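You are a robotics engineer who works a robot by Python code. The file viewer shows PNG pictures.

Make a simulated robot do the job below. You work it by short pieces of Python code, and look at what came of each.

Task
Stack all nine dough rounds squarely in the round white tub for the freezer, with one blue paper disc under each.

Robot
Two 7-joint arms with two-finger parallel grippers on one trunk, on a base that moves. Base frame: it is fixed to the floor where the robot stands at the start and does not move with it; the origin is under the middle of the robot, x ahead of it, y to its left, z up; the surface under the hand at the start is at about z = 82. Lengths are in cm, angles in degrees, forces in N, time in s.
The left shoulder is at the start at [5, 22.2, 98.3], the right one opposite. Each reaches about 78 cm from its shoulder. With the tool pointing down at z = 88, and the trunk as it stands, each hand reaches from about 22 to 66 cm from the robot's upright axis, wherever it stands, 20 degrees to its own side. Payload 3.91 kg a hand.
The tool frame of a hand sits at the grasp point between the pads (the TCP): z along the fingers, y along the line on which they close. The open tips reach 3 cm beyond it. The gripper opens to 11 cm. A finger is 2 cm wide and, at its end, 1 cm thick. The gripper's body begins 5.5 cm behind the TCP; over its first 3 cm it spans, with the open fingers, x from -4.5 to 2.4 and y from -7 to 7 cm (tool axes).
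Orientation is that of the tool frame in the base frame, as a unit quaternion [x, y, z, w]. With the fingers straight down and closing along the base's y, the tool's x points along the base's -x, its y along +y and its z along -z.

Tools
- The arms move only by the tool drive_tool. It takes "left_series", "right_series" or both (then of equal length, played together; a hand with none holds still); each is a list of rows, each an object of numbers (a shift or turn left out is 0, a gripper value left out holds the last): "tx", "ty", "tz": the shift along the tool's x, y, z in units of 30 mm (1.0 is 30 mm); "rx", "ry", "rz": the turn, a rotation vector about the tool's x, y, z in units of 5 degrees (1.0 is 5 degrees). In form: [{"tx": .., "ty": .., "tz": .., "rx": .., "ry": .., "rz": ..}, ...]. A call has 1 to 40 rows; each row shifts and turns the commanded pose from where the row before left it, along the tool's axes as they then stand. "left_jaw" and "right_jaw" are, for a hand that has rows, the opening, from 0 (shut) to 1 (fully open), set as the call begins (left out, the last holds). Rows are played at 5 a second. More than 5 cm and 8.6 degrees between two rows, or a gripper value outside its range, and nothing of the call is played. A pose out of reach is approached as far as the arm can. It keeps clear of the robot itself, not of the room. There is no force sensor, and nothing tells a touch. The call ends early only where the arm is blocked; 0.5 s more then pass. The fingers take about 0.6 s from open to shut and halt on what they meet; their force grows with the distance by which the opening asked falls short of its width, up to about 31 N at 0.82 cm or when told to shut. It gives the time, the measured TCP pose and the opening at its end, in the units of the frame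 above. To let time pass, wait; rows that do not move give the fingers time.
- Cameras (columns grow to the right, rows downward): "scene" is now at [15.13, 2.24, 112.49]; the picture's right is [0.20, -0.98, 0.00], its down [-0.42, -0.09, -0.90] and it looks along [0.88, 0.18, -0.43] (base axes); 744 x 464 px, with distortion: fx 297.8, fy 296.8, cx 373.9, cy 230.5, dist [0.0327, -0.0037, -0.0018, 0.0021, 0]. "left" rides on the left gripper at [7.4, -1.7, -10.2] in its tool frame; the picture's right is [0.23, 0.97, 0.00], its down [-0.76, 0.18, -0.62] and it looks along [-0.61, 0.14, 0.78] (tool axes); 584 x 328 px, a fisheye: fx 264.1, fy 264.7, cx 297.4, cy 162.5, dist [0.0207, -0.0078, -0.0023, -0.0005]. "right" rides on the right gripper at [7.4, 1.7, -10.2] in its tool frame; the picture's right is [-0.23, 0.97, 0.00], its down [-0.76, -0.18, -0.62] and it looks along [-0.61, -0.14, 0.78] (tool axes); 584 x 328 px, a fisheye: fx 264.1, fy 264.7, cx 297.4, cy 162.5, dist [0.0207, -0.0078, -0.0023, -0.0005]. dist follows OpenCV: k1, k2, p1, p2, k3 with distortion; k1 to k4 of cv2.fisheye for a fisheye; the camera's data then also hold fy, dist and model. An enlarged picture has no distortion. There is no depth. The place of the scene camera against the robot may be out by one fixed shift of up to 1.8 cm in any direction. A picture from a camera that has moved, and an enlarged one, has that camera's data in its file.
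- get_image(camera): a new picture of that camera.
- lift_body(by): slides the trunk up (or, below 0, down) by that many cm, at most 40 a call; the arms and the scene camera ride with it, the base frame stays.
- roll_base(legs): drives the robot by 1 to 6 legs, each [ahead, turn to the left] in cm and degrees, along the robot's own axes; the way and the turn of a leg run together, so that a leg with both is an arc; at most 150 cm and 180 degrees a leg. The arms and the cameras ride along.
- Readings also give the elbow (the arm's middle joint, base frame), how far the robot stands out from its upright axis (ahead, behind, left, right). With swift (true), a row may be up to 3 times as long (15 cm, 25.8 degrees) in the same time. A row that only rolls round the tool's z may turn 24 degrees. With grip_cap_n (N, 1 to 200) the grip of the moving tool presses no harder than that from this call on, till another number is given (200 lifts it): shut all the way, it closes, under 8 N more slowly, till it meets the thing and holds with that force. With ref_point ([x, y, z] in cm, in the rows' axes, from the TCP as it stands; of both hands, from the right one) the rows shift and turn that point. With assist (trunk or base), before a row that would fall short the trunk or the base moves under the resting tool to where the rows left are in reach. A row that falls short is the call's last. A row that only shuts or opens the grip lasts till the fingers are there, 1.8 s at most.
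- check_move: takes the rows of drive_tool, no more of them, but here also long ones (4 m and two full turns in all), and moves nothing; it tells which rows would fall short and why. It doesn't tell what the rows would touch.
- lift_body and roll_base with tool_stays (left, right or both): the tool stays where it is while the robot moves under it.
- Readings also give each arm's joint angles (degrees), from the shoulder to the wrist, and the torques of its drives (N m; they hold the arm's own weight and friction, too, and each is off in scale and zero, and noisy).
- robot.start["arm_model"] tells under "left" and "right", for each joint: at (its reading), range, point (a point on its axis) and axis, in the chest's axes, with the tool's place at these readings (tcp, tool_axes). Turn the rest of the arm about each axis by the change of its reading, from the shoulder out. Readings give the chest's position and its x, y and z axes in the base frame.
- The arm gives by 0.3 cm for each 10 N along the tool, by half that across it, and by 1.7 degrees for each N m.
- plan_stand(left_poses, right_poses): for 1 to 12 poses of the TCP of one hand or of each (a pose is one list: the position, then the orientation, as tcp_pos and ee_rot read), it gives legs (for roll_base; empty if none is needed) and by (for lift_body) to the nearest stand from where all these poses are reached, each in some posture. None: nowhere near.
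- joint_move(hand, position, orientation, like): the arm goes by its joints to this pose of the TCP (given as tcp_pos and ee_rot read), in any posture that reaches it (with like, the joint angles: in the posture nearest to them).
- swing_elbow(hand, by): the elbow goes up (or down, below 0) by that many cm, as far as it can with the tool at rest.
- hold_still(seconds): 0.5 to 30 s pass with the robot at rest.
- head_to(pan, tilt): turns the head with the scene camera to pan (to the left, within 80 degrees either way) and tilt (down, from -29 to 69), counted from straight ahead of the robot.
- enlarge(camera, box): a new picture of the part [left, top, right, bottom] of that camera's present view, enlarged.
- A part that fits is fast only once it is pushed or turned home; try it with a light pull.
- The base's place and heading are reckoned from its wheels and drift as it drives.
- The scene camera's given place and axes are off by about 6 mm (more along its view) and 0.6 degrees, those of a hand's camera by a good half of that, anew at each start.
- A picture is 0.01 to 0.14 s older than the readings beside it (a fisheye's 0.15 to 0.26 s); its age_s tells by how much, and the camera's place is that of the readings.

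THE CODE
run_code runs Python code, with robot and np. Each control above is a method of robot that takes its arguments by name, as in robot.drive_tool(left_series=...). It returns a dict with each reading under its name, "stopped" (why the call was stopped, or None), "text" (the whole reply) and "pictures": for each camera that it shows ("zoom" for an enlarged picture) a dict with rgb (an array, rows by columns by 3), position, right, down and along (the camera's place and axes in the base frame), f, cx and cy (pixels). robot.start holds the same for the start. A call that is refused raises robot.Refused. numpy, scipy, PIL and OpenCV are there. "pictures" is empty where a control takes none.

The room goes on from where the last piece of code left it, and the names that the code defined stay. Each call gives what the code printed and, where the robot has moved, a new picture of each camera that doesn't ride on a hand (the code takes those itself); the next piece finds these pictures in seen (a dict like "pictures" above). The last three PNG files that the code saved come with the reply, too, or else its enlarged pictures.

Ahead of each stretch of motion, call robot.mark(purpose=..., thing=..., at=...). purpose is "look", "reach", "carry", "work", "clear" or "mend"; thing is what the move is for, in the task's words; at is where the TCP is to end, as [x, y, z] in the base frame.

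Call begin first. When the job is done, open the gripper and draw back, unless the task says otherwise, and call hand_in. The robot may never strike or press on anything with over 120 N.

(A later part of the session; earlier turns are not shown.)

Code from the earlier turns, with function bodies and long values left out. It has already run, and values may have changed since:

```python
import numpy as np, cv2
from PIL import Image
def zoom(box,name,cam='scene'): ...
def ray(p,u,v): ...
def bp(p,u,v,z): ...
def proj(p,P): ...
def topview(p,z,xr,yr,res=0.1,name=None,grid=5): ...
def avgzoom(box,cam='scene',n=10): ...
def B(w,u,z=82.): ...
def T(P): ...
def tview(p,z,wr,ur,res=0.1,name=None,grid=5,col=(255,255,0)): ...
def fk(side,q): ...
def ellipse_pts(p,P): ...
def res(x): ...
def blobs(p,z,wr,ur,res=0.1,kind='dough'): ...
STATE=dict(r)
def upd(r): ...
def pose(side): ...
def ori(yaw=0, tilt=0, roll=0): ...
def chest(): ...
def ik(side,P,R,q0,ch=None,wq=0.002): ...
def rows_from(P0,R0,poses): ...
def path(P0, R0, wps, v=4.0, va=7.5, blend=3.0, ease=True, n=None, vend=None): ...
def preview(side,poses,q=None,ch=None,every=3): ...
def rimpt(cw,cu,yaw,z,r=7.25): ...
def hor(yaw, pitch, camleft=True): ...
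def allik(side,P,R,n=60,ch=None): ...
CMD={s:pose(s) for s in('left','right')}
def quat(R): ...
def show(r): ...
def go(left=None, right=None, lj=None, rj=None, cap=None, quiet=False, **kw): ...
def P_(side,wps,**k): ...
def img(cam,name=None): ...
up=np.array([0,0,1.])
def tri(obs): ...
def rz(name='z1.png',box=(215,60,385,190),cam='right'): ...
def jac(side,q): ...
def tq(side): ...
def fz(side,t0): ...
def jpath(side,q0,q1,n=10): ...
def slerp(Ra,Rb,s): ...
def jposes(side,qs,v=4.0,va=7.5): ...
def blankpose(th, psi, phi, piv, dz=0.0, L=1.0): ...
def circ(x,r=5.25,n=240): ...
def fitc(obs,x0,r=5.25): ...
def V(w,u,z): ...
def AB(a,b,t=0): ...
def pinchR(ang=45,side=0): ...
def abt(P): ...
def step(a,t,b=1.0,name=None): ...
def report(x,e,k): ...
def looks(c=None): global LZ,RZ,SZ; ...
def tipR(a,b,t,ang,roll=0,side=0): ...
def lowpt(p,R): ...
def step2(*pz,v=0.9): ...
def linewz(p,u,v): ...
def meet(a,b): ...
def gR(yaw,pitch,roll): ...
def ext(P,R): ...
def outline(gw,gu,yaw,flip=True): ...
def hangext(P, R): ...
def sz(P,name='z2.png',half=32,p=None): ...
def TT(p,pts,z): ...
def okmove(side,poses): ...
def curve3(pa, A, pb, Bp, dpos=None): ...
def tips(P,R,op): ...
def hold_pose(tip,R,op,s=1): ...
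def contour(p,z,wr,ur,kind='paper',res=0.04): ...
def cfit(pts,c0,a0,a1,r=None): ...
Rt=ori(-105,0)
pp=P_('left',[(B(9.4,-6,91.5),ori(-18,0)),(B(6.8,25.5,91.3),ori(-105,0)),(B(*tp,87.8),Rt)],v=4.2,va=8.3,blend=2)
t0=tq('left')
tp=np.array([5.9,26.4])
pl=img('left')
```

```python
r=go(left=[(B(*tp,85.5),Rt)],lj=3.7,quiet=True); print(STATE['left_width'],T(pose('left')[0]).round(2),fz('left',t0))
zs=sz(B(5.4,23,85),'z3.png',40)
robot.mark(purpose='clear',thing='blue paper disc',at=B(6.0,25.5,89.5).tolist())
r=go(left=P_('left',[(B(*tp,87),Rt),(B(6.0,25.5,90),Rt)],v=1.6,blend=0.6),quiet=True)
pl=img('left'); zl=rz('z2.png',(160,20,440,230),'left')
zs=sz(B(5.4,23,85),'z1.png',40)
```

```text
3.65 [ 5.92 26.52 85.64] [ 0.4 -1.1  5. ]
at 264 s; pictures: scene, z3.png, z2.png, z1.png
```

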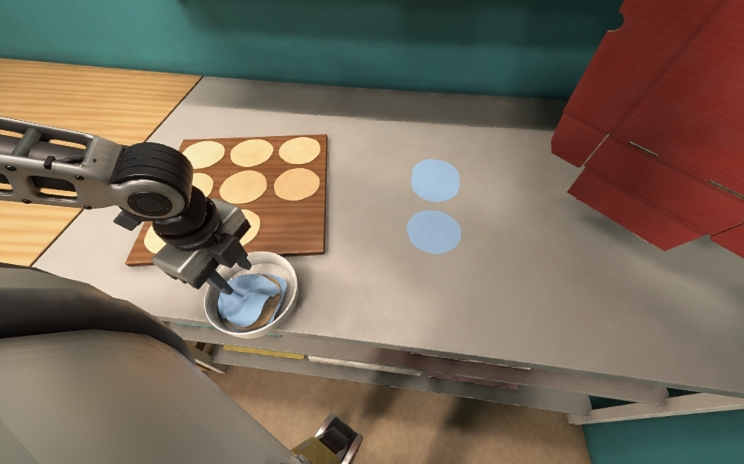

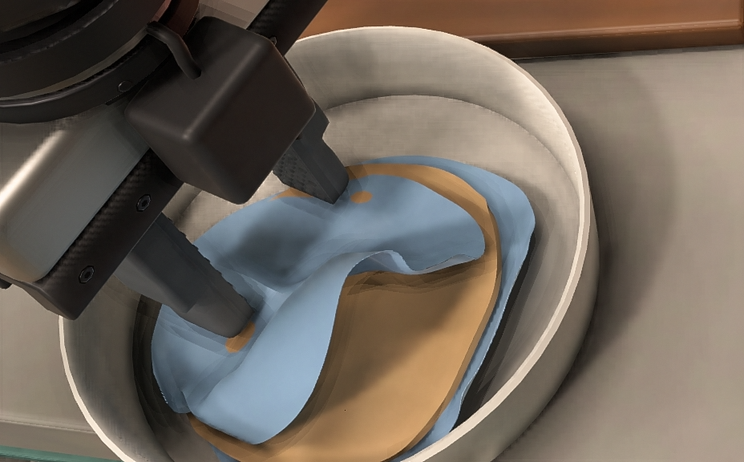

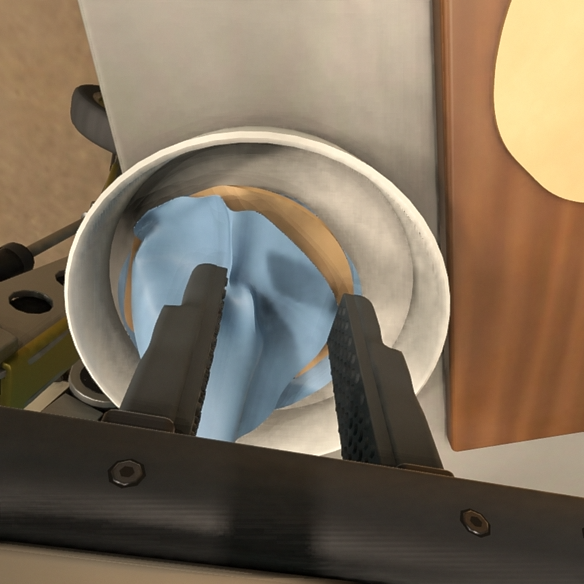

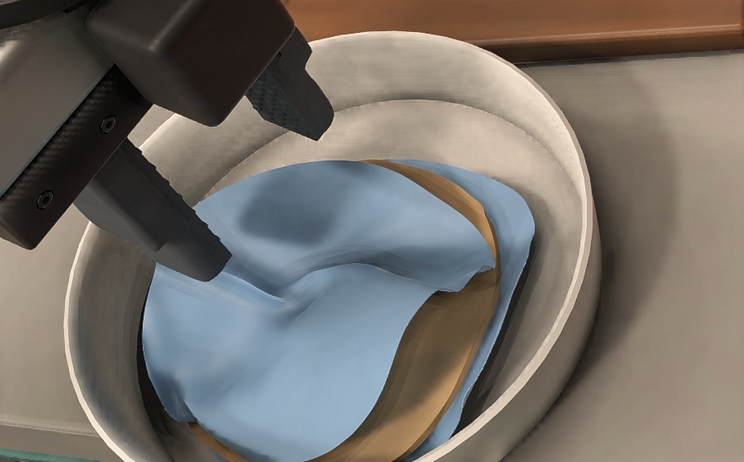

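```python
zs=sz(B(5.4,23,84),None,52)
a=tview(zs,85.4,(-4,16),(12,32),0.035,None,2); b=tview(zs,83,(-4,16),(12,32),0.035,None,2)
Image.fromarray(np.hstack([a,b])).save('t.png')
q0=STATE['left_joint angles']
def longrows(side,wps):
    return rows_from(*CMD[side],wps)
for u in(-5,-15,-25):
  for ps_ in(-10,-30,-50,-65):
    R=hor(ps_,50,True); tipm=B(-1,u,82.4); P=tipm-3*R[:,2]
    q,e,el=ik('left',P,R,[70,30,-100,100,70,-80,10])
    print(u,ps_,q.round(0),round(e,2),el.round(0),'wrist',T(P-19*R[:,2]).round(0))
print(STATE['stands out'])
```

```text
-5 -10 [  56.    6. -123.  121.   18. -114.   51.] 0.0 [ 10.  11. 105.] wrist [-15.  -3.  99.]
-5 -30 [  59.   13. -129.  129.    5. -104.   36.] 0.0 [ 12.  14. 106.] wrist [-13.   2.  99.]
-5 -50 [  60.   26. -131.  133.   -8.  -87.   16.] 0.0 [ 14.  20. 107.] wrist [-10.   6.  99.]
-5 -65 [  59.   37. -128.  134.  -11.  -69.   -1.] 0.0 [ 14.  26. 109.] wrist [-7.  8. 99.]
-15 -10 [  60.   -8. -118.  103.   29. -107.   47.] 0.0 [  8.   4. 107.] wrist [-15. -13.  99.]
-15 -30 [  62.   -1. -121.  112.   18.  -98.   33.] 0.0 [ 10.   7. 107.] wrist [-13.  -8.  99.]
-15 -50 [  63.    9. -123.  119.    8.  -84.   16.] 0.0 [ 13.  11. 108.] wrist [-10.  -4.  99.]
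-15 -65 [  64.   17. -121.  121.    5.  -70.    2.] 0.0 [ 14.  15. 109.] wrist [-7. -2. 99.]
-25 -10 [  62.  -23. -116.   77.   35.  -97.   39.] 0.0 [  3.  -2. 109.] wrist [-15. -23.  99.]
-25 -30 [  65.  -15. -118.   90.   27.  -88.   28.] 0.0 [  7.   1. 109.] wrist [-13. -18.  99.]
-25 -50 [  66.   -6. -118.   99.   19.  -76.   13.] 0.0 [ 10.   4. 109.] wrist [-10. -14.  99.]
-25 -65 [  66.    1. -117.  103.   17.  -64.   -1.] 0.0 [ 12.   7. 110.] wrist [ -7. -12.  99.]
[46.2, 29.3, 58.1, 43.2]
at 264 s; pictures: t.png
```

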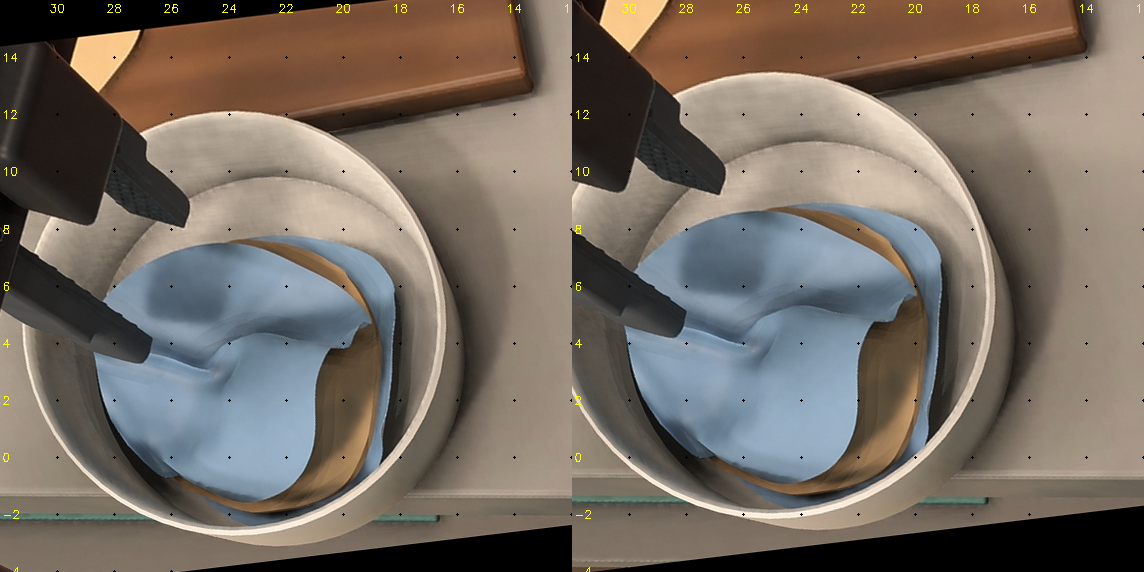

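```python
robot.mark(purpose='mend',thing='blue paper disc',at=B(4.0,22.6,85.7).tolist())
Rt=ori(-100,0); tp=np.array([4.0,22.5])
pp=P_('left',[(B(4.3,22.7,89),Rt),(B(*tp,86.3),Rt)],v=1.6,blend=0.8)
print(okmove('left',pp))
r=go(left=pp,lj=0.6,quiet=True); t0=tq('left')
zs=sz(B(5.4,23,85),'z3.png',40)
r=go(left=[(B(*tp,85.8),Rt),(B(*tp,85.45),Rt)],quiet=True); print(STATE['left_width'],T(pose('left')[0]).round(2),fz('left',t0))
pl=img('left'); zl=rz('z2.png',(160,20,440,230),'left')
a=tview(pl,82.7,(-4,16),(12,32),0.035,'t.png',2)
zs=sz(B(5.4,23,85),'z1.png',40)
```

```text
every row is in reach
0.57 [ 3.96 22.67 85.7 ] [-0.7  0.  10.4]
at 267 s; pictures: scene, z2.png, t.png, z1.png
```

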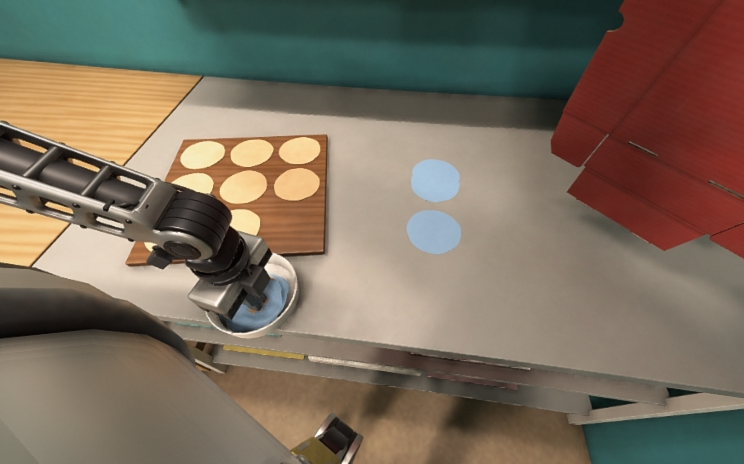

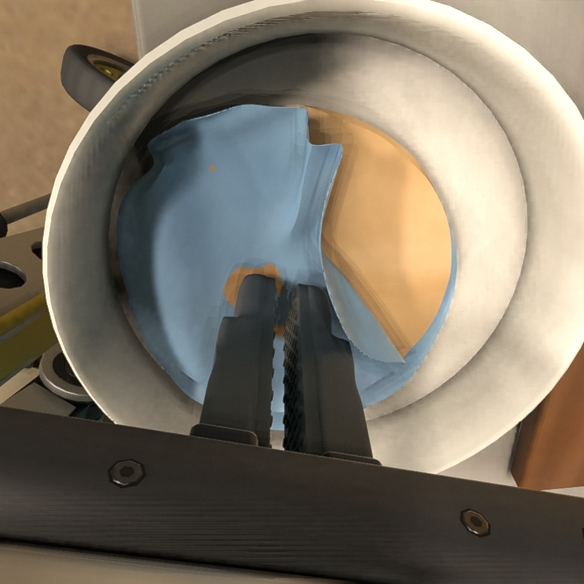

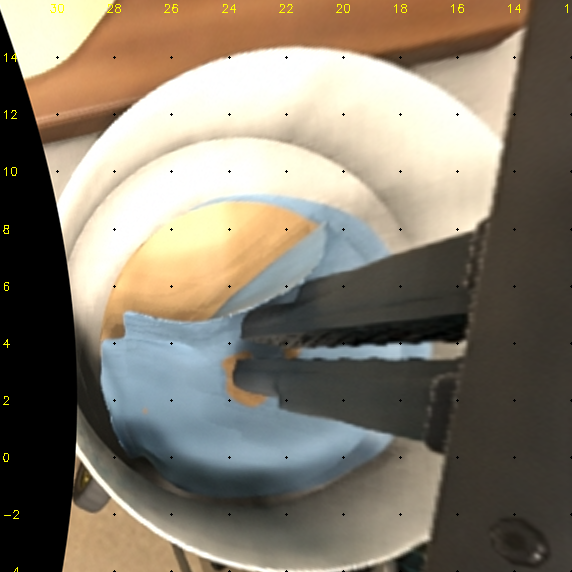

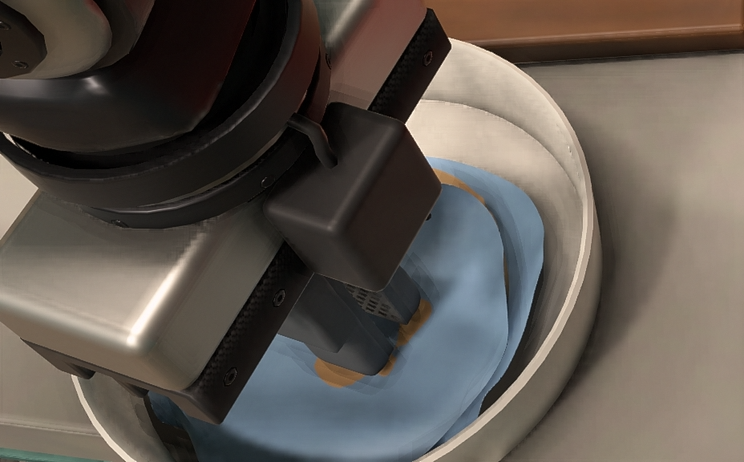

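```python
r=go(left=[(B(4.0,22.5,85.6),Rt),(B(4.4,22.45,85.6),Rt),(B(4.8,22.4,85.6),Rt),(B(5.15,22.35,85.6),Rt)],quiet=True); print(T(pose('left')[0]).round(2),fz('left',t0))
pl=img('left'); a=tview(pl,82.7,(-4,16),(12,32),0.035,None,2)
r=go(left=P_('left',[(B(5.15,22.35,87.5),Rt),(B(5.5,23,90.3),Rt)],v=1.6,blend=0.6),quiet=True)
pl=img('left'); zl=rz('z2.png',(160,0,440,210),'left')
b=tview(pl,82.7,(-4,16),(12,32),0.035,None,2); Image.fromarray(np.hstack([a,b])).save('t.png')
zs=sz(B(5.4,23,85),'z1.png',40)
```

```text
[ 4.9  22.7  85.75] [-3.6  2.3  6.9]
at 269 s; pictures: scene, z2.png, t.png, z1.png
```

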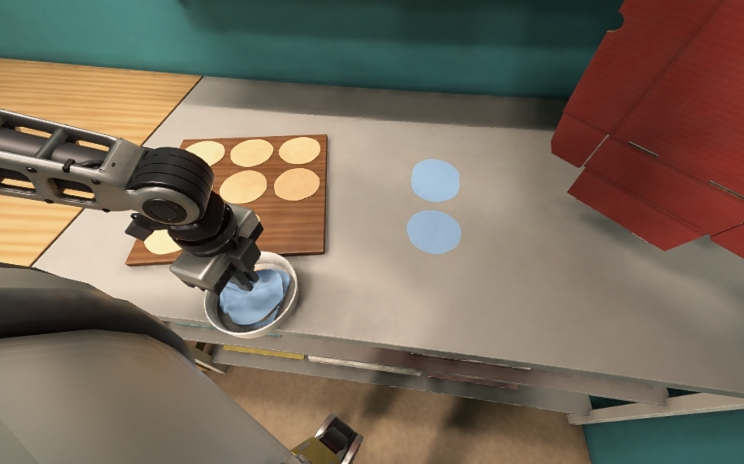

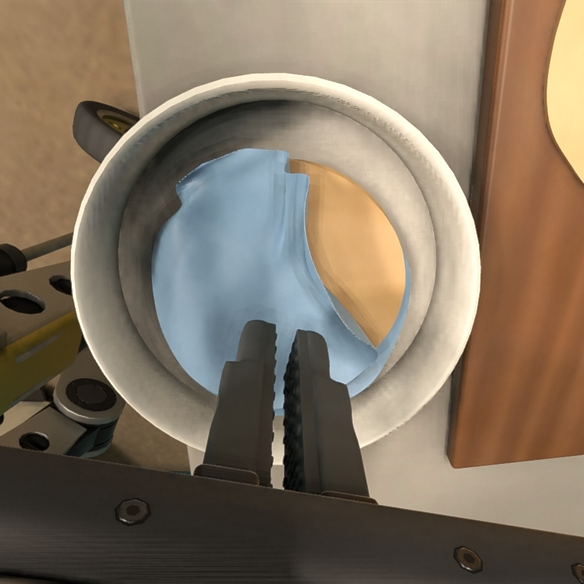

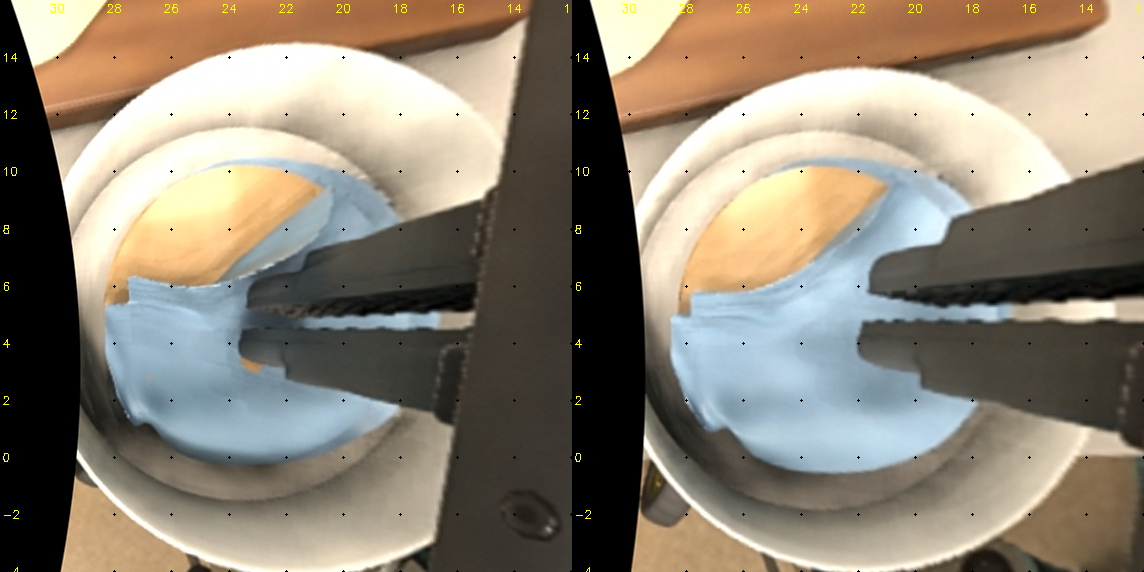

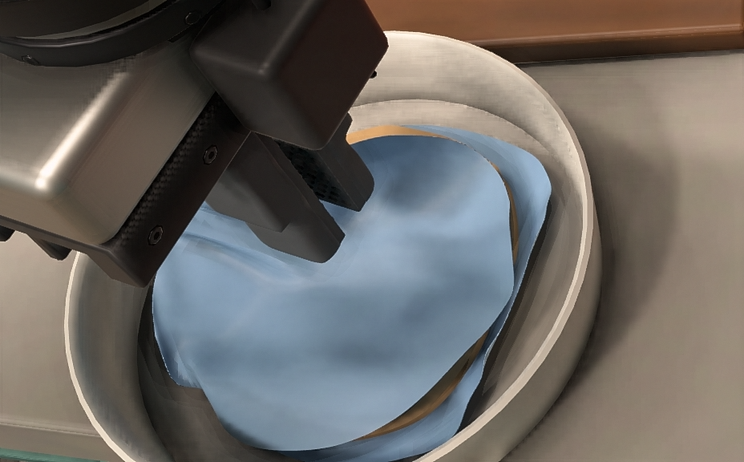

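```python
Ri=ori(-86,0,3); tip=[3.3,25.3,82.5]
P1=hold_pose(tip,Ri,0.4,-1)[0]
robot.mark(purpose='mend',thing='blue paper disc',at=P1.tolist())
pp=P_('left',[(P1+up*3.8,Ri),(P1+up*0.8,Ri)],v=1.8,blend=0.6)
print(okmove('left',pp))
r=go(left=pp,lj=0.4,quiet=True); t0=tq('left')
r=go(left=[(P1+up*0.3,Ri),(P1,Ri)],quiet=True); print(T(pose('left')[0]).round(2),fz('left',t0))
zl=rz('z3.png',(160,20,440,230),'left')
for op,ro in ((1.6,3),(2.9,2.5),(4.2,1.5)):
    r=go(left=[hold_pose(tip,ori(-86,0,ro),op,-1)],lj=op,quiet=True); print(op,STATE['left_width'],T(pose('left')[0]).round(2),fz('left',t0))
pl=img('left'); zl=rz('z2.png',(160,20,440,230),'left')
zs=sz(B(5.4,23,85),'z1.png',40)
```

```text
left hand would fall short: row 2 (row 2: joint 4 at its end (1 is at the shoulder); short by 0.6 cm and 3.0 degrees; another posture of the arm reaches the last pose; with assist the robot looks for a place from which the rows are in reach)
[ 5.08 23.94 89.26] [-0.1 -0.   0.9]
1.6 1.62 [ 5.61 23.92 89.23] [-0.3 -0.6 -3.1]
2.9 2.93 [ 6.29 23.75 89.  ] [-0.3 -1.1 -3.9]
4.2 4.23 [ 6.77 23.77 89.05] [-2.4  0.7 -0.2]
at 273 s; pictures: scene, z3.png, z2.png, z1.png
```

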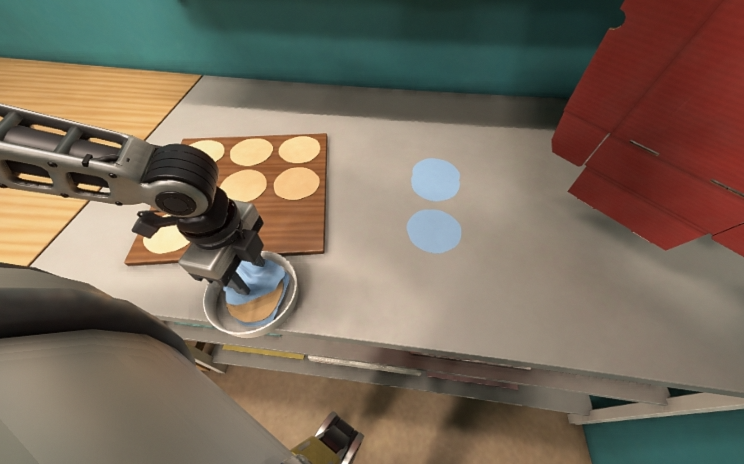

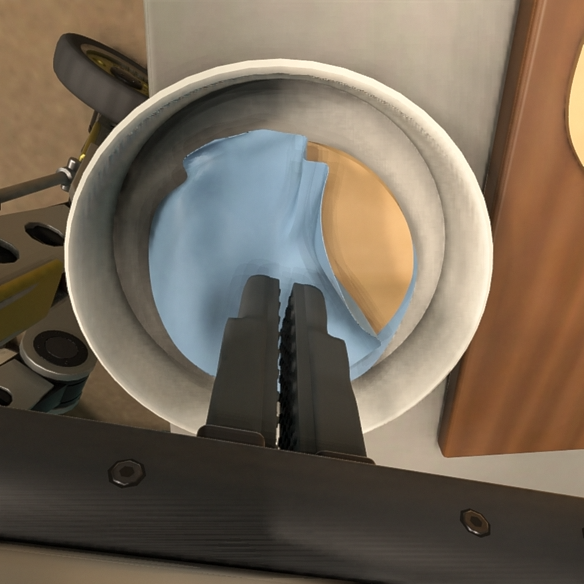

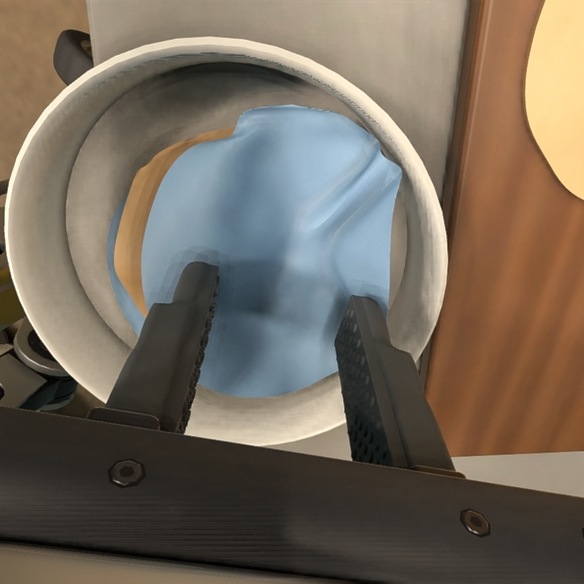

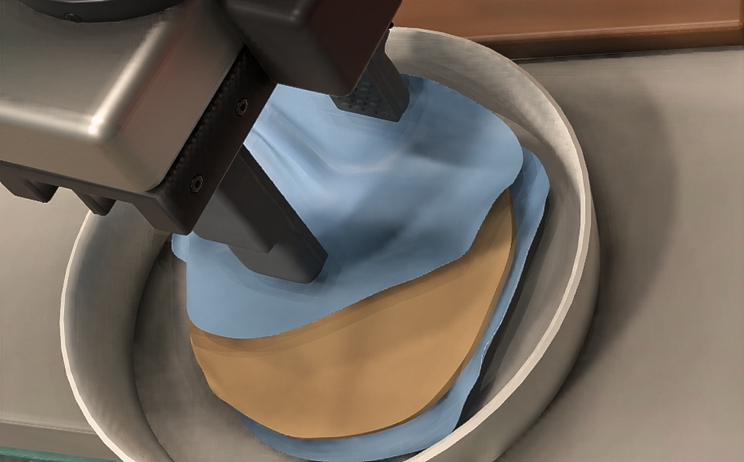

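```python
for s in CMD: print(s,(T(CMD[s][0])-T(pose(s)[0])).round(2))
CMD['left']=pose('left')
_go=go
def go(left=None,right=None,check=True,**kw):
    if check:
        for s,p in (('left',left),('right',right)):
            if p:
                t=robot.check_move(**{s+'_series':rows_from(*CMD[s],p)})['text']
                if 'every row is in reach' not in t: raise RuntimeError(t)
    r=_go(left=left,right=right,**kw)
    for s,p in (('left',left),('right',right)):
        if p and np.linalg.norm(pose(s)[0]-CMD[s][0])>2.0:
            print('MISMATCH',s,r['text'][:400]); raise RuntimeError('mismatch')
    return r
pl=img('left'); zs=sz(B(5.4,23,84),None,52)
a=tview(pl,83,(-4,16),(12,32),0.035,None,2); b=tview(zs,83,(-4,16),(12,32),0.035,None,2); Image.fromarray(np.hstack([a,b])).save('t.png')
print(T(np.array(pl['position'])).round(1),STATE['left_joint angles'])
```

```text
left [-0.95  1.71 -3.48]
right [0.04 0.02 0.01]
[ 6.1 31.2 99.1] [73.2, 97.7, -113.1, 139.2, 59.9, -63.4, -22.6]
at 273 s; pictures: t.png
```

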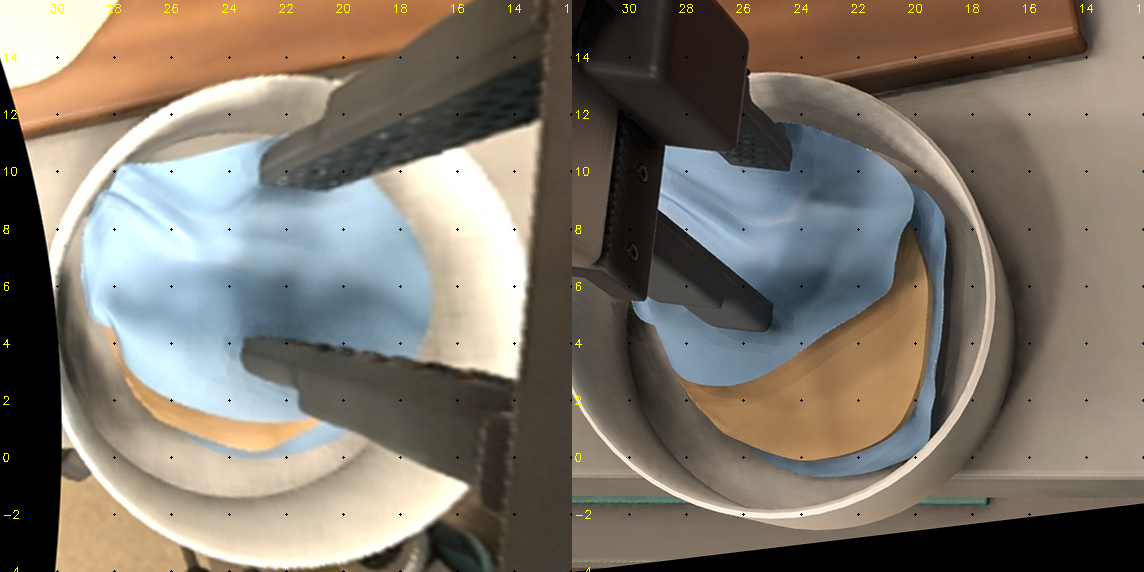

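```python
robot.mark(purpose='mend',thing='blue paper disc',at=B(8.5,24.3,91).tolist())
pp=P_('left',[(B(7.3,24,90.6),ori(-86,0,0)),(B(8.8,24.3,91),ori(-84,0,0))],v=1.5,blend=0.6)
r=go(left=pp,lj=3.0)
pl=img('left'); zl=rz('z2.png',(160,0,440,210),'left'); zs=sz(B(5.4,23,85),'z1.png',44)
a=tview(pl,83,(-4,16),(12,32),0.035,None,2); b=tview(zs,83,(-4,16),(12,32),0.035,None,2); Image.fromarray(np.hstack([a,b])).save('t.png')
```

```text
left wuz [ 9.01 24.27 90.99] off [ 0.21 -0.03 -0.01] rot [0.1 0.1 0.2] w 3.02 q [76.0, 99.0, -109.0, 138.0, 66.0, -67.0, -16.0] elb [ -2.  48. 122.]
right wuz [  5.31 -32.89 141.3 ] off [-0.03 -0.02 -0.01] rot [-0.1  0.1 -0. ] w 0.22 q [-37.0, 147.0, 88.0, 87.0, -81.0, 107.0, 158.0] elb [-23. -40. 143.]
t 273.8 stopped None
at 274 s; pictures: scene, z2.png, z1.png, t.png
```

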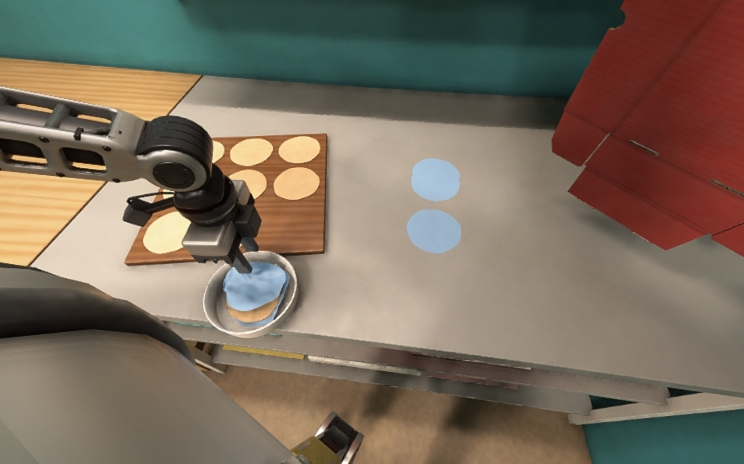

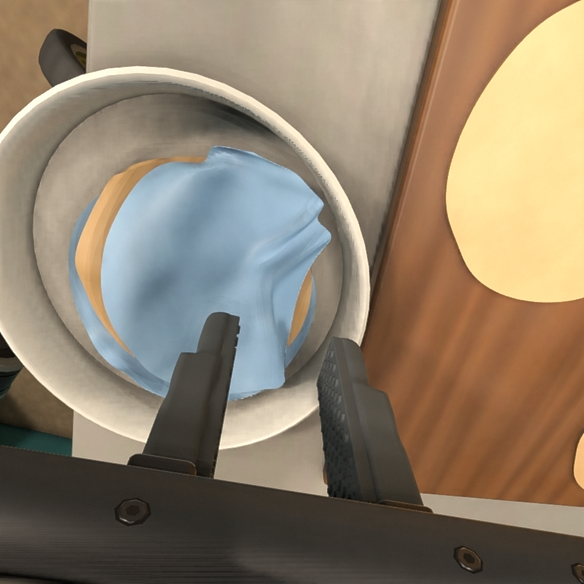

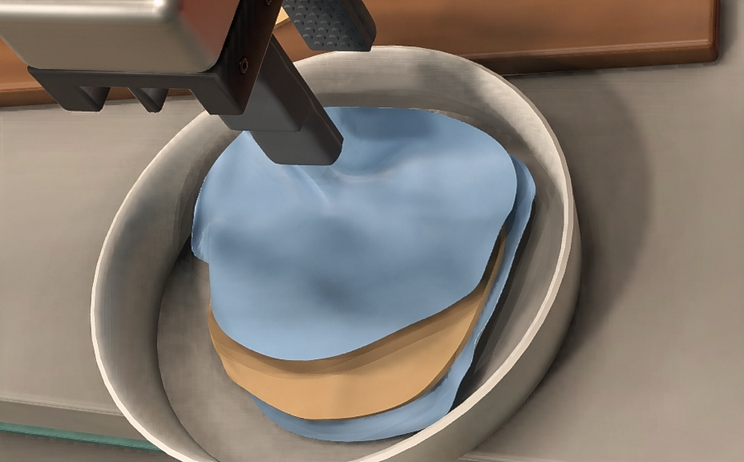

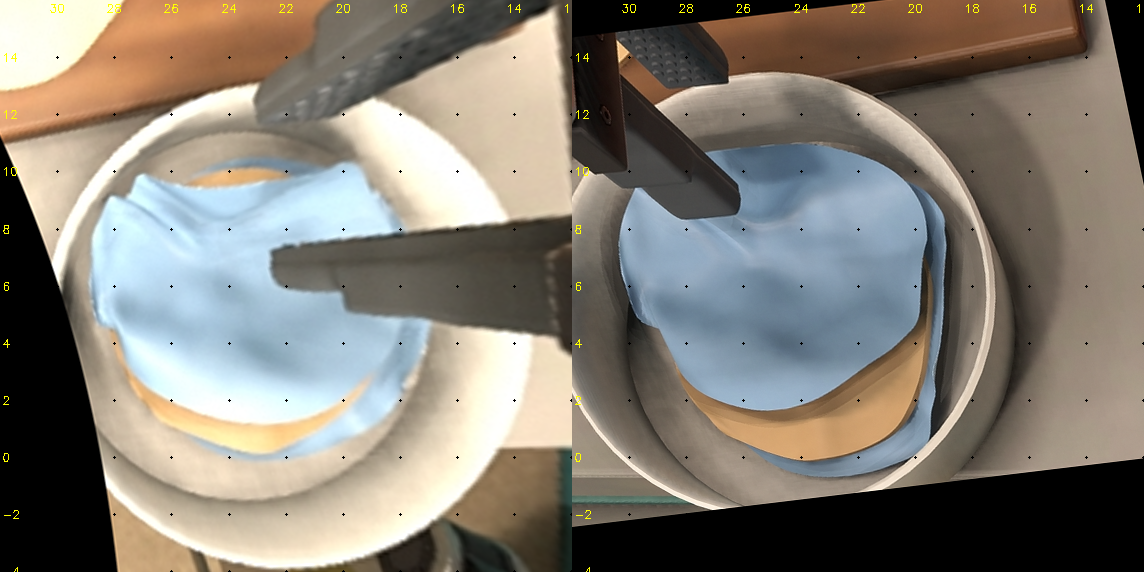

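```python
Rt=ori(-88,0,0)
pp=P_('left',[(B(9.1,24.1,90),Rt),(B(9.15,24.1,87.7),Rt)],v=1.5,blend=0.5)
r=go(left=pp,lj=1.8,quiet=True); print(T(pose('left')[0]).round(2))
zl=rz('z3.png',(160,0,440,210),'left')
r=go(left=[CMD['left']]*2,lj=0,quiet=True); print(STATE['left_width'])
pp=P_('left',[(B(10,23.5,93),ori(-88,0,-4))],v=2.5)
r=go(left=pp)
pl=img('left'); zl=rz('z2.png',(160,0,440,210),'left'); zs=sz(B(5.4,23,86),'z1.png',44)
```

```text
[ 9.38 24.23 87.77]
0.19
left wuz [10.13 23.58 92.92] off [ 0.13  0.08 -0.08] rot [-0.   0.1 -0.1] w 0.19 q [77.0, 97.0, -103.0, 135.0, 76.0, -72.0, -23.0] elb [ -1.  48. 122.]
right wuz [  5.3  -32.88 141.3 ] off [-0.03 -0.01 -0.01] rot [-0.1  0.1 -0. ] w 0.22 q [-37.0, 147.0, 88.0, 87.0, -81.0, 107.0, 158.0] elb [-23. -40. 143.]
t 277.1 stopped None
at 277 s; pictures: scene, z3.png, z2.png, z1.png
```

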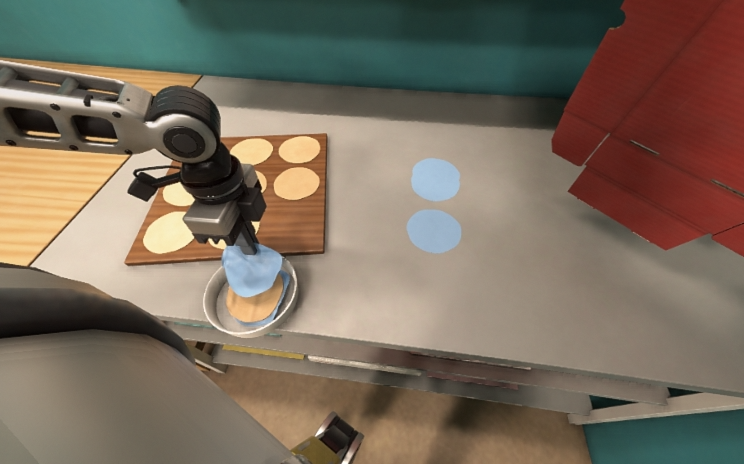

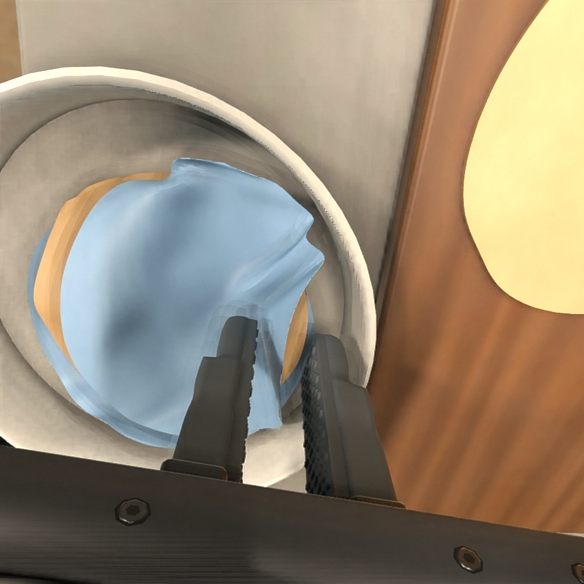

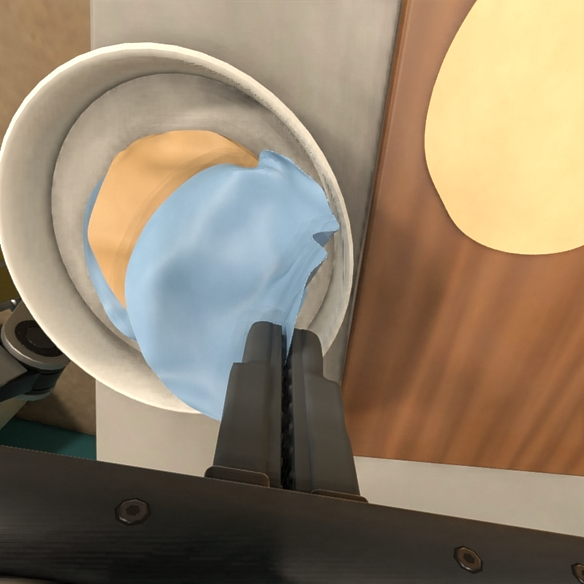

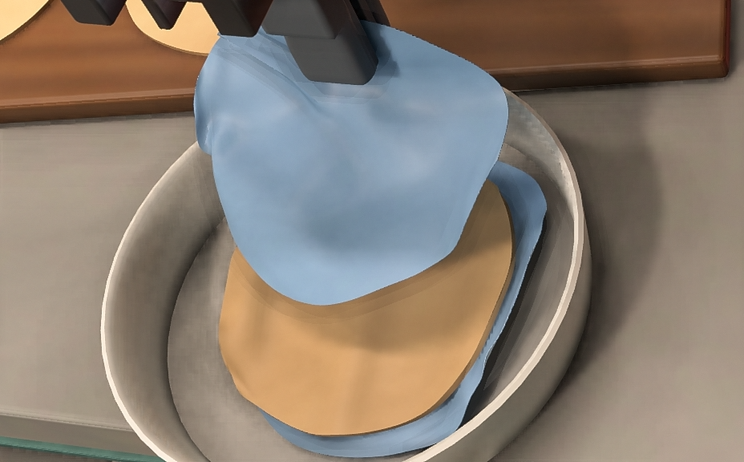

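```python
robot.mark(purpose='mend',thing='blue paper disc',at=B(12.5,-6,87).tolist())
pp=P_('left',[(B(11,18,94.5),ori(-88,0,-4)),(B(12,0,92),ori(-88,0,0)),(B(13,-5,86.8),ori(-88,0,0))],v=4.2,blend=2.5)
r=go(left=pp,quiet=True)
r=go(left=[CMD['left']],lj=1.8,quiet=True)
r=go(left=P_('left',[(B(13,-5,88.5),Rt),(B(11,-4,90.5),Rt)],v=2,blend=0.6))
pl=img('left'); zl=rz('z2.png',(160,0,440,210),'left'); zs=sz(B(9,-5,83),'z1.png',34)
a=tview(zl,82.4,(0,20),(-15,5),0.035,None,2); b=tview(zs,82.4,(0,20),(-15,5),0.035,None,2); Image.fromarray(np.hstack([a,b])).save('t.png')
print(T(np.array(zl['position'])).round(1))
```

```text
left wuz [11.28 -4.04 90.42] off [ 0.28 -0.04 -0.08] rot [-0.1  0.2 -0. ] w 1.74 q [80.0, 35.0, -103.0, 113.0, 74.0, -76.0, 18.0] elb [ 17.  23. 117.]
right wuz [  5.29 -32.87 141.31] off [-0.04 -0.01  0.  ] rot [-0.1  0.1 -0. ] w 0.22 q [-37.0, 147.0, 88.0, 87.0, -81.0, 107.0, 158.0] elb [-23. -40. 143.]
t 281.1 stopped None
[  9.1   3.2 100.8]
at 281 s; pictures: scene, z2.png, z1.png, t.png
```

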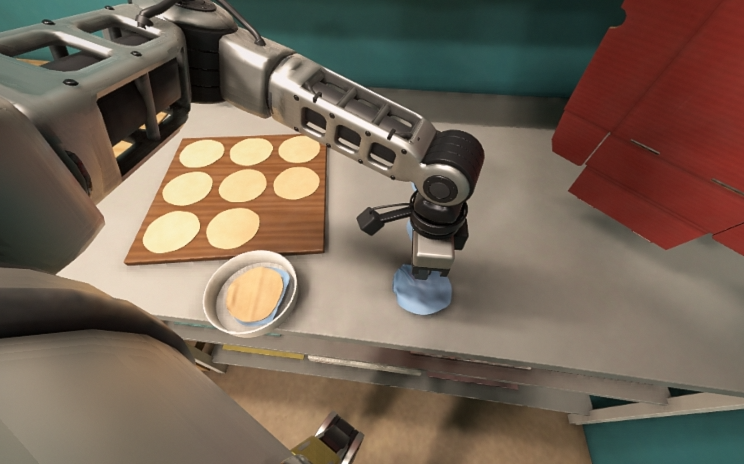

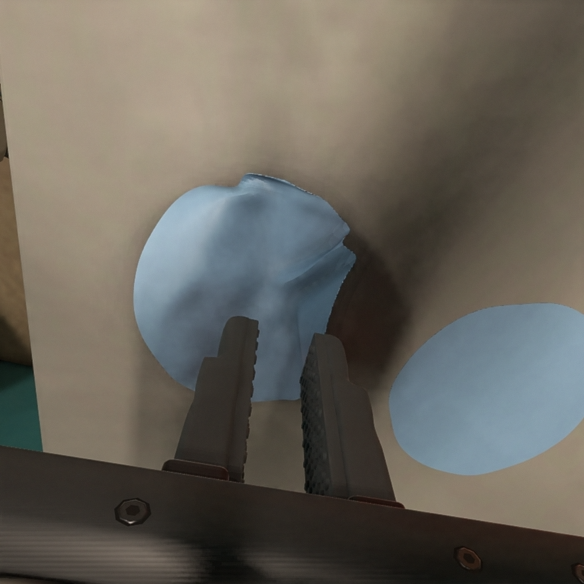

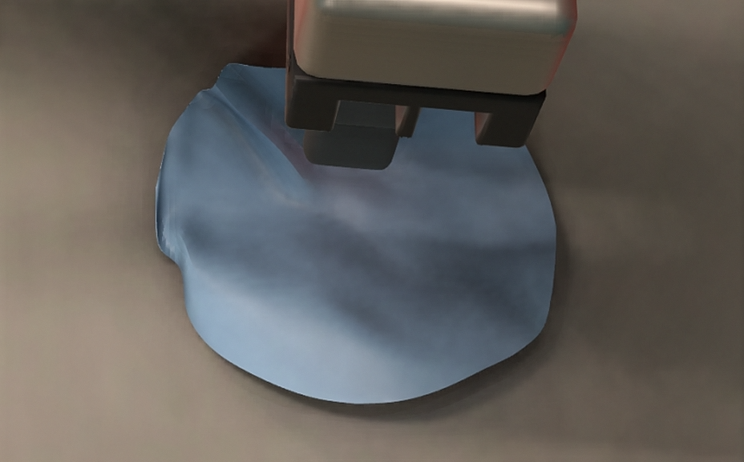

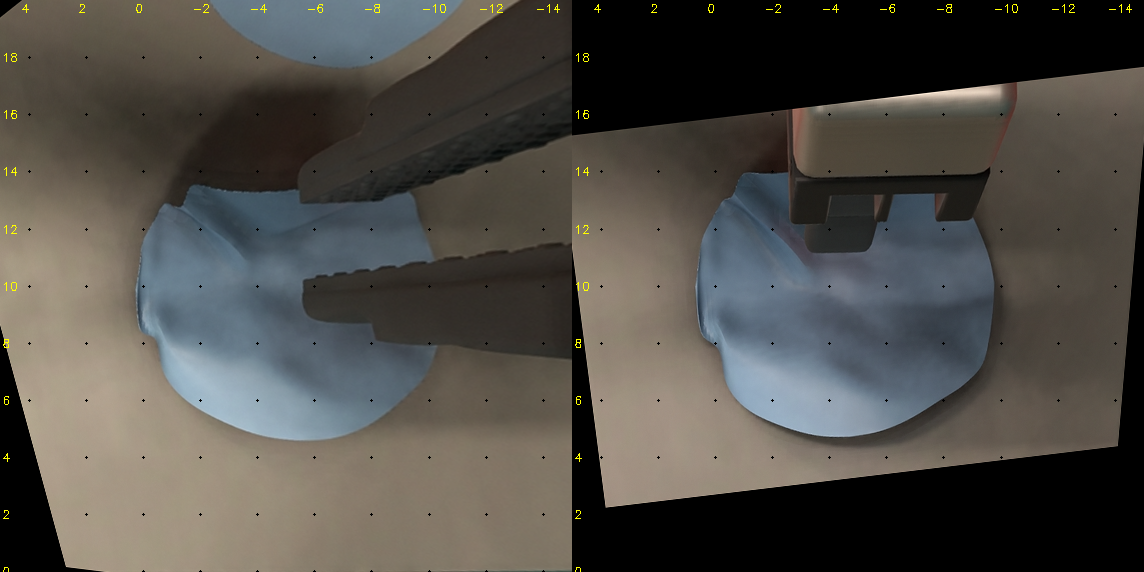

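```python
yw=-92; Ri=ori(yw,0,3); tip=[9.2,-3.7,81.7]
P1=hold_pose(tip,Ri,0.4,-1)[0]
robot.mark(purpose='mend',thing='blue paper disc',at=P1.tolist())
pp=P_('left',[(P1+up*4.2,Ri),(P1+up*1.0,Ri)],v=1.8,blend=0.6)+[(P1+up*0.4,Ri),(P1,Ri)]
r=go(left=pp,lj=0.4,quiet=True); print(T(pose('left')[0]).round(2))
zl=rz('z3.png',(160,20,440,230),'left')
for op,ro in ((1.8,3),(3.2,1.5),(4.6,0.3)):
    r=go(left=[hold_pose(tip,ori(yw,0,ro),op,-1)],lj=op,quiet=True); print(op,STATE['left_width'],T(pose('left')[0]).round(2))
pl=img('left'); zl=rz('z2.png',(160,20,440,230),'left')
zs=sz(B(10,-5,83),'z1.png',34)
```

```text
[ 9.94 -3.78 85.11]
1.8 1.86 [10.45 -3.75 85.17]
3.2 3.01 [11.33 -3.84 85.11]
4.6 4.61 [12.01 -3.91 84.97]
at 285 s; pictures: scene, z3.png, z2.png, z1.png
```

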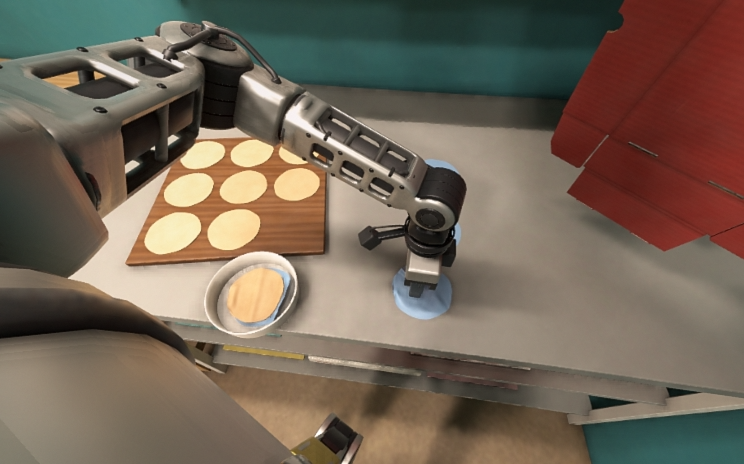

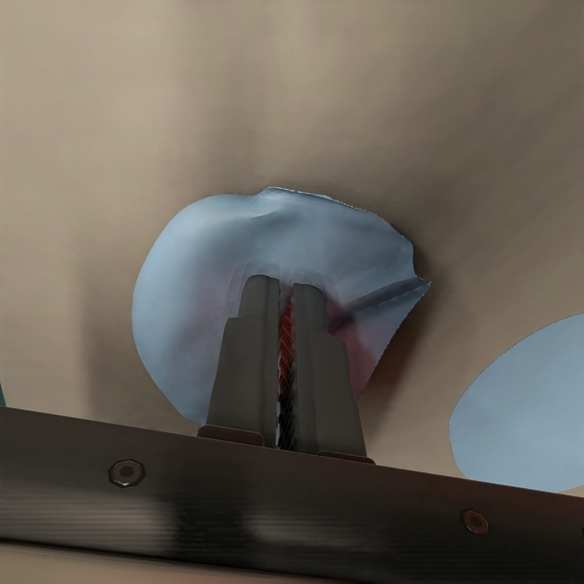

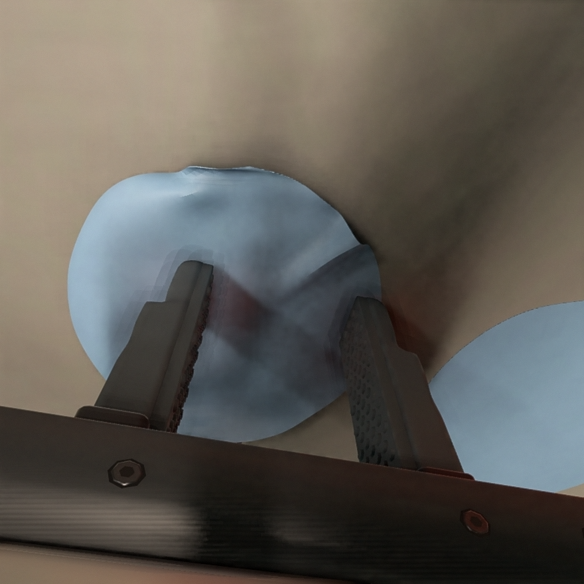

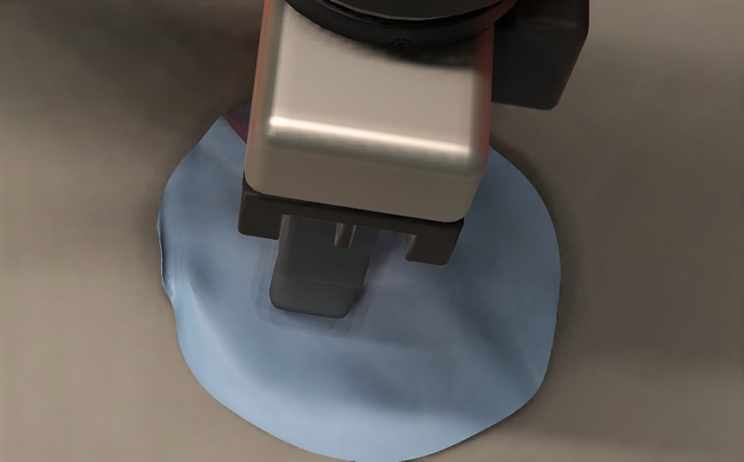

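```python
def chk(side,wps): return robot.check_move(**{side+'_series':rows_from(*CMD[side],wps)})['text']
def tipP(tp,R): return (B(*tp)-3*R[:,2],R)
for u in(-5,-10,-15):
  for ps_ in(-25,-40,-55):
    R=hor(ps_,50,True); h=np.array([np.cos(np.radians(ps_)),np.sin(np.radians(ps_)),0])
    m=np.array([-0.9,u,82.3])
    wps=[(B(8,u,90),ori(-92,0)),tipP(m-3.5*h+[0,0,4],R),tipP(m-3.5*h,R),tipP(m,R),tipP(m+[0,0,11],R)]
    print(u,ps_,chk('left',wps)[:230])
print()
for ps_ in(-55,-75,-95,-115):
    R=hor(ps_,45,True); h=np.array([np.cos(np.radians(ps_)),np.sin(np.radians(ps_)),0])
    m=np.array([4.9,23,0])-1.0*h+[0,0,90]
    wps=[(B(8,0,96),ori(-92,0)),tipP(m+[0,0,4],R),tipP(m,R),tipP(m-2.5*h-[0,0,3.5],R)]
    q,e,el=ik('left',*wps[2],[60,80,-120,130,10,-60,0])
    print(ps_,chk('left',wps)[:200],q.round(0),el.round(0))
```

```text
-5 -25 left hand would fall short: row 2, 3, 4, 5 (row 2: the arm would meet the robot's body; short by 3.1 cm and 10.0 degrees; another posture of the arm reaches the last pose; with assist the robot looks for a place from which the row
-5 -40 left hand would fall short: row 2, 3, 4, 5 (row 2: the arm would meet the robot's body; short by 2.7 cm and 11.0 degrees; no clear posture reaches the last pose from here; it does with the base -10.0 cm ahead and 0.0 to the left; 
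-5 -55 left hand would fall short: row 2, 3, 5 (row 2: the arm would meet the robot's body; short by 1.9 cm and 10.0 degrees; no clear posture reaches the last pose from here; it does with the base -10.0 cm ahead and 0.0 to the left; it 
-10 -25 left hand would fall short: row 2, 3 (row 2: the arm would meet the robot's body; short by 1.8 cm and 6.0 degrees; another posture of the arm reaches the last pose; with assist the robot looks for a place from which the rows are i
-10 -40 left hand would fall short: row 2, 3 (row 2: the arm would meet the robot's body; short by 1.6 cm and 6.0 degrees; another posture of the arm reaches the last pose; with assist the robot looks for a place from which the rows are i
-10 -55 left hand would fall short: row 2, 3 (row 2: the arm would meet the robot's body; short by 0.5 cm and 3.0 degrees; another posture of the arm reaches the last pose; with assist the robot looks for a place from which the rows are i
-15 -25 left hand would fall short: row 2, 3 (row 2: the arm would meet the robot's body; short by 0.6 cm and 2.0 degrees; another posture of the arm reaches the last pose; with assist the robot looks for a place from which the rows are i
-15 -40 left hand would fall short: row 3 (row 3: the arm would meet the robot's body; short by 3.3 cm and 1.0 degrees; another posture of the arm reaches the last pose; with assist the robot looks for a place from which the rows are in r
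-15 -55 every row is in reach

-55 left hand would fall short: row 2, 3, 4 (row 2: joint 4 at its end (1 is at the shoulder); short by 20.4 cm and 53.0 degrees; another posture of the arm reaches the last pose; with assist the robot lo [  67.  131. -133.  138.  -15.    7.  -35.] [-18.  48. 128.]
-75 left hand would fall short: row 2, 3, 4 (row 2: joint 4 at its end (1 is at the shoulder); short by 20.4 cm and 65.0 degrees; another posture of the arm reaches the last pose; with assist the robot lo [  54.  122. -117.  130.  -15.   22.  -38.] [-12.  49. 130.]
-95 left hand would fall short: row 2, 3, 4 (row 2: joint 4 at its end (1 is at the shoulder); short by 20.1 cm and 77.0 degrees; another posture of the arm reaches the last pose; with assist the robot lo [  46.  114. -103.  122.  -26.   36.  -35.] [ -8.  48. 129.]
-115 left hand would fall short: row 2, 3, 4 (row 2: joint 4 at its end (1 is at the shoulder); short by 19.0 cm and 87.0 degrees; another posture of the arm reaches the last pose; with assist the robot lo [ 47. 107. -96. 116. -39.  52. -32.] [ -5.  48. 127.]
at 285 s; pictures: scene
```

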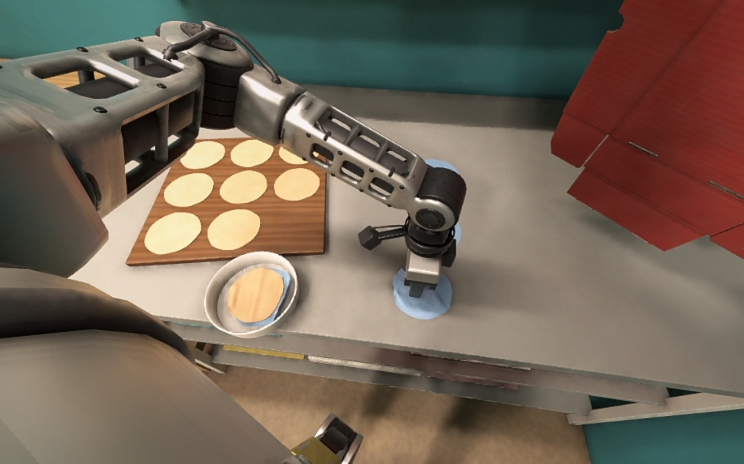

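```python
hb=np.array([np.cos(np.radians(-25.3)),np.sin(np.radians(-25.3)),0])
def sh(wps,d): return [(P+V(*(hb*d)),R) for P,R in wps]
def hv(a): return np.array([np.cos(np.radians(a)),np.sin(np.radians(a)),0])
for d in(10,13):
  for u in(-3,-8):
    for ps_ in(-25,-45):
        R=hor(ps_,50,True); h=hv(ps_); m=np.array([-0.9,u,82.3])
        wps=[(B(8,u,90),ori(-92,0)),tipP(m-3.5*h+[0,0,4],R),tipP(m-3.5*h,R),tipP(m,R),tipP(m+[0,0,12],R)]
        print(d,u,ps_,chk('left',sh(wps,d))[:150])
  for ps_ in(-55,-75,-95):
    R=hor(ps_,50,True); h=hv(ps_); m=np.array([4.9,23,0])-1.0*h+[0,0,90.5]
    wps=[(B(8,-5,90),ori(-92,0)),tipP([3,-5,95],hor(-45,50)),tipP([9,10,95],hor((ps_-45)/2,55)),tipP(m+[0,0,4],R),tipP(m,R),tipP(m-2.5*h-[0,0,3.5],R)]
    print(d,'tub',ps_,chk('left',sh(wps,d))[:170])
pl=img('left','l.png'); ps=img('scene','s.png')
```

```text
10 -3 -25 every row is in reach
10 -3 -45 every row is in reach
10 -8 -25 every row is in reach
10 -8 -45 every row is in reach
10 tub -55 every row is in reach
10 tub -75 every row is in reach
10 tub -95 every row is in reach
13 -3 -25 every row is in reach
13 -3 -45 every row is in reach
13 -8 -25 every row is in reach
13 -8 -45 every row is in reach
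13 tub -55 every row is in reach
13 tub -75 every row is in reach
13 tub -95 left hand would fall short: row 6 (row 6: joint 3, 7 at its end (1 is at the shoulder); short by 1.3 cm and 0.0 degrees; another posture of the arm reaches the last pose;
at 285 s; pictures: scene, l.png, s.png
```

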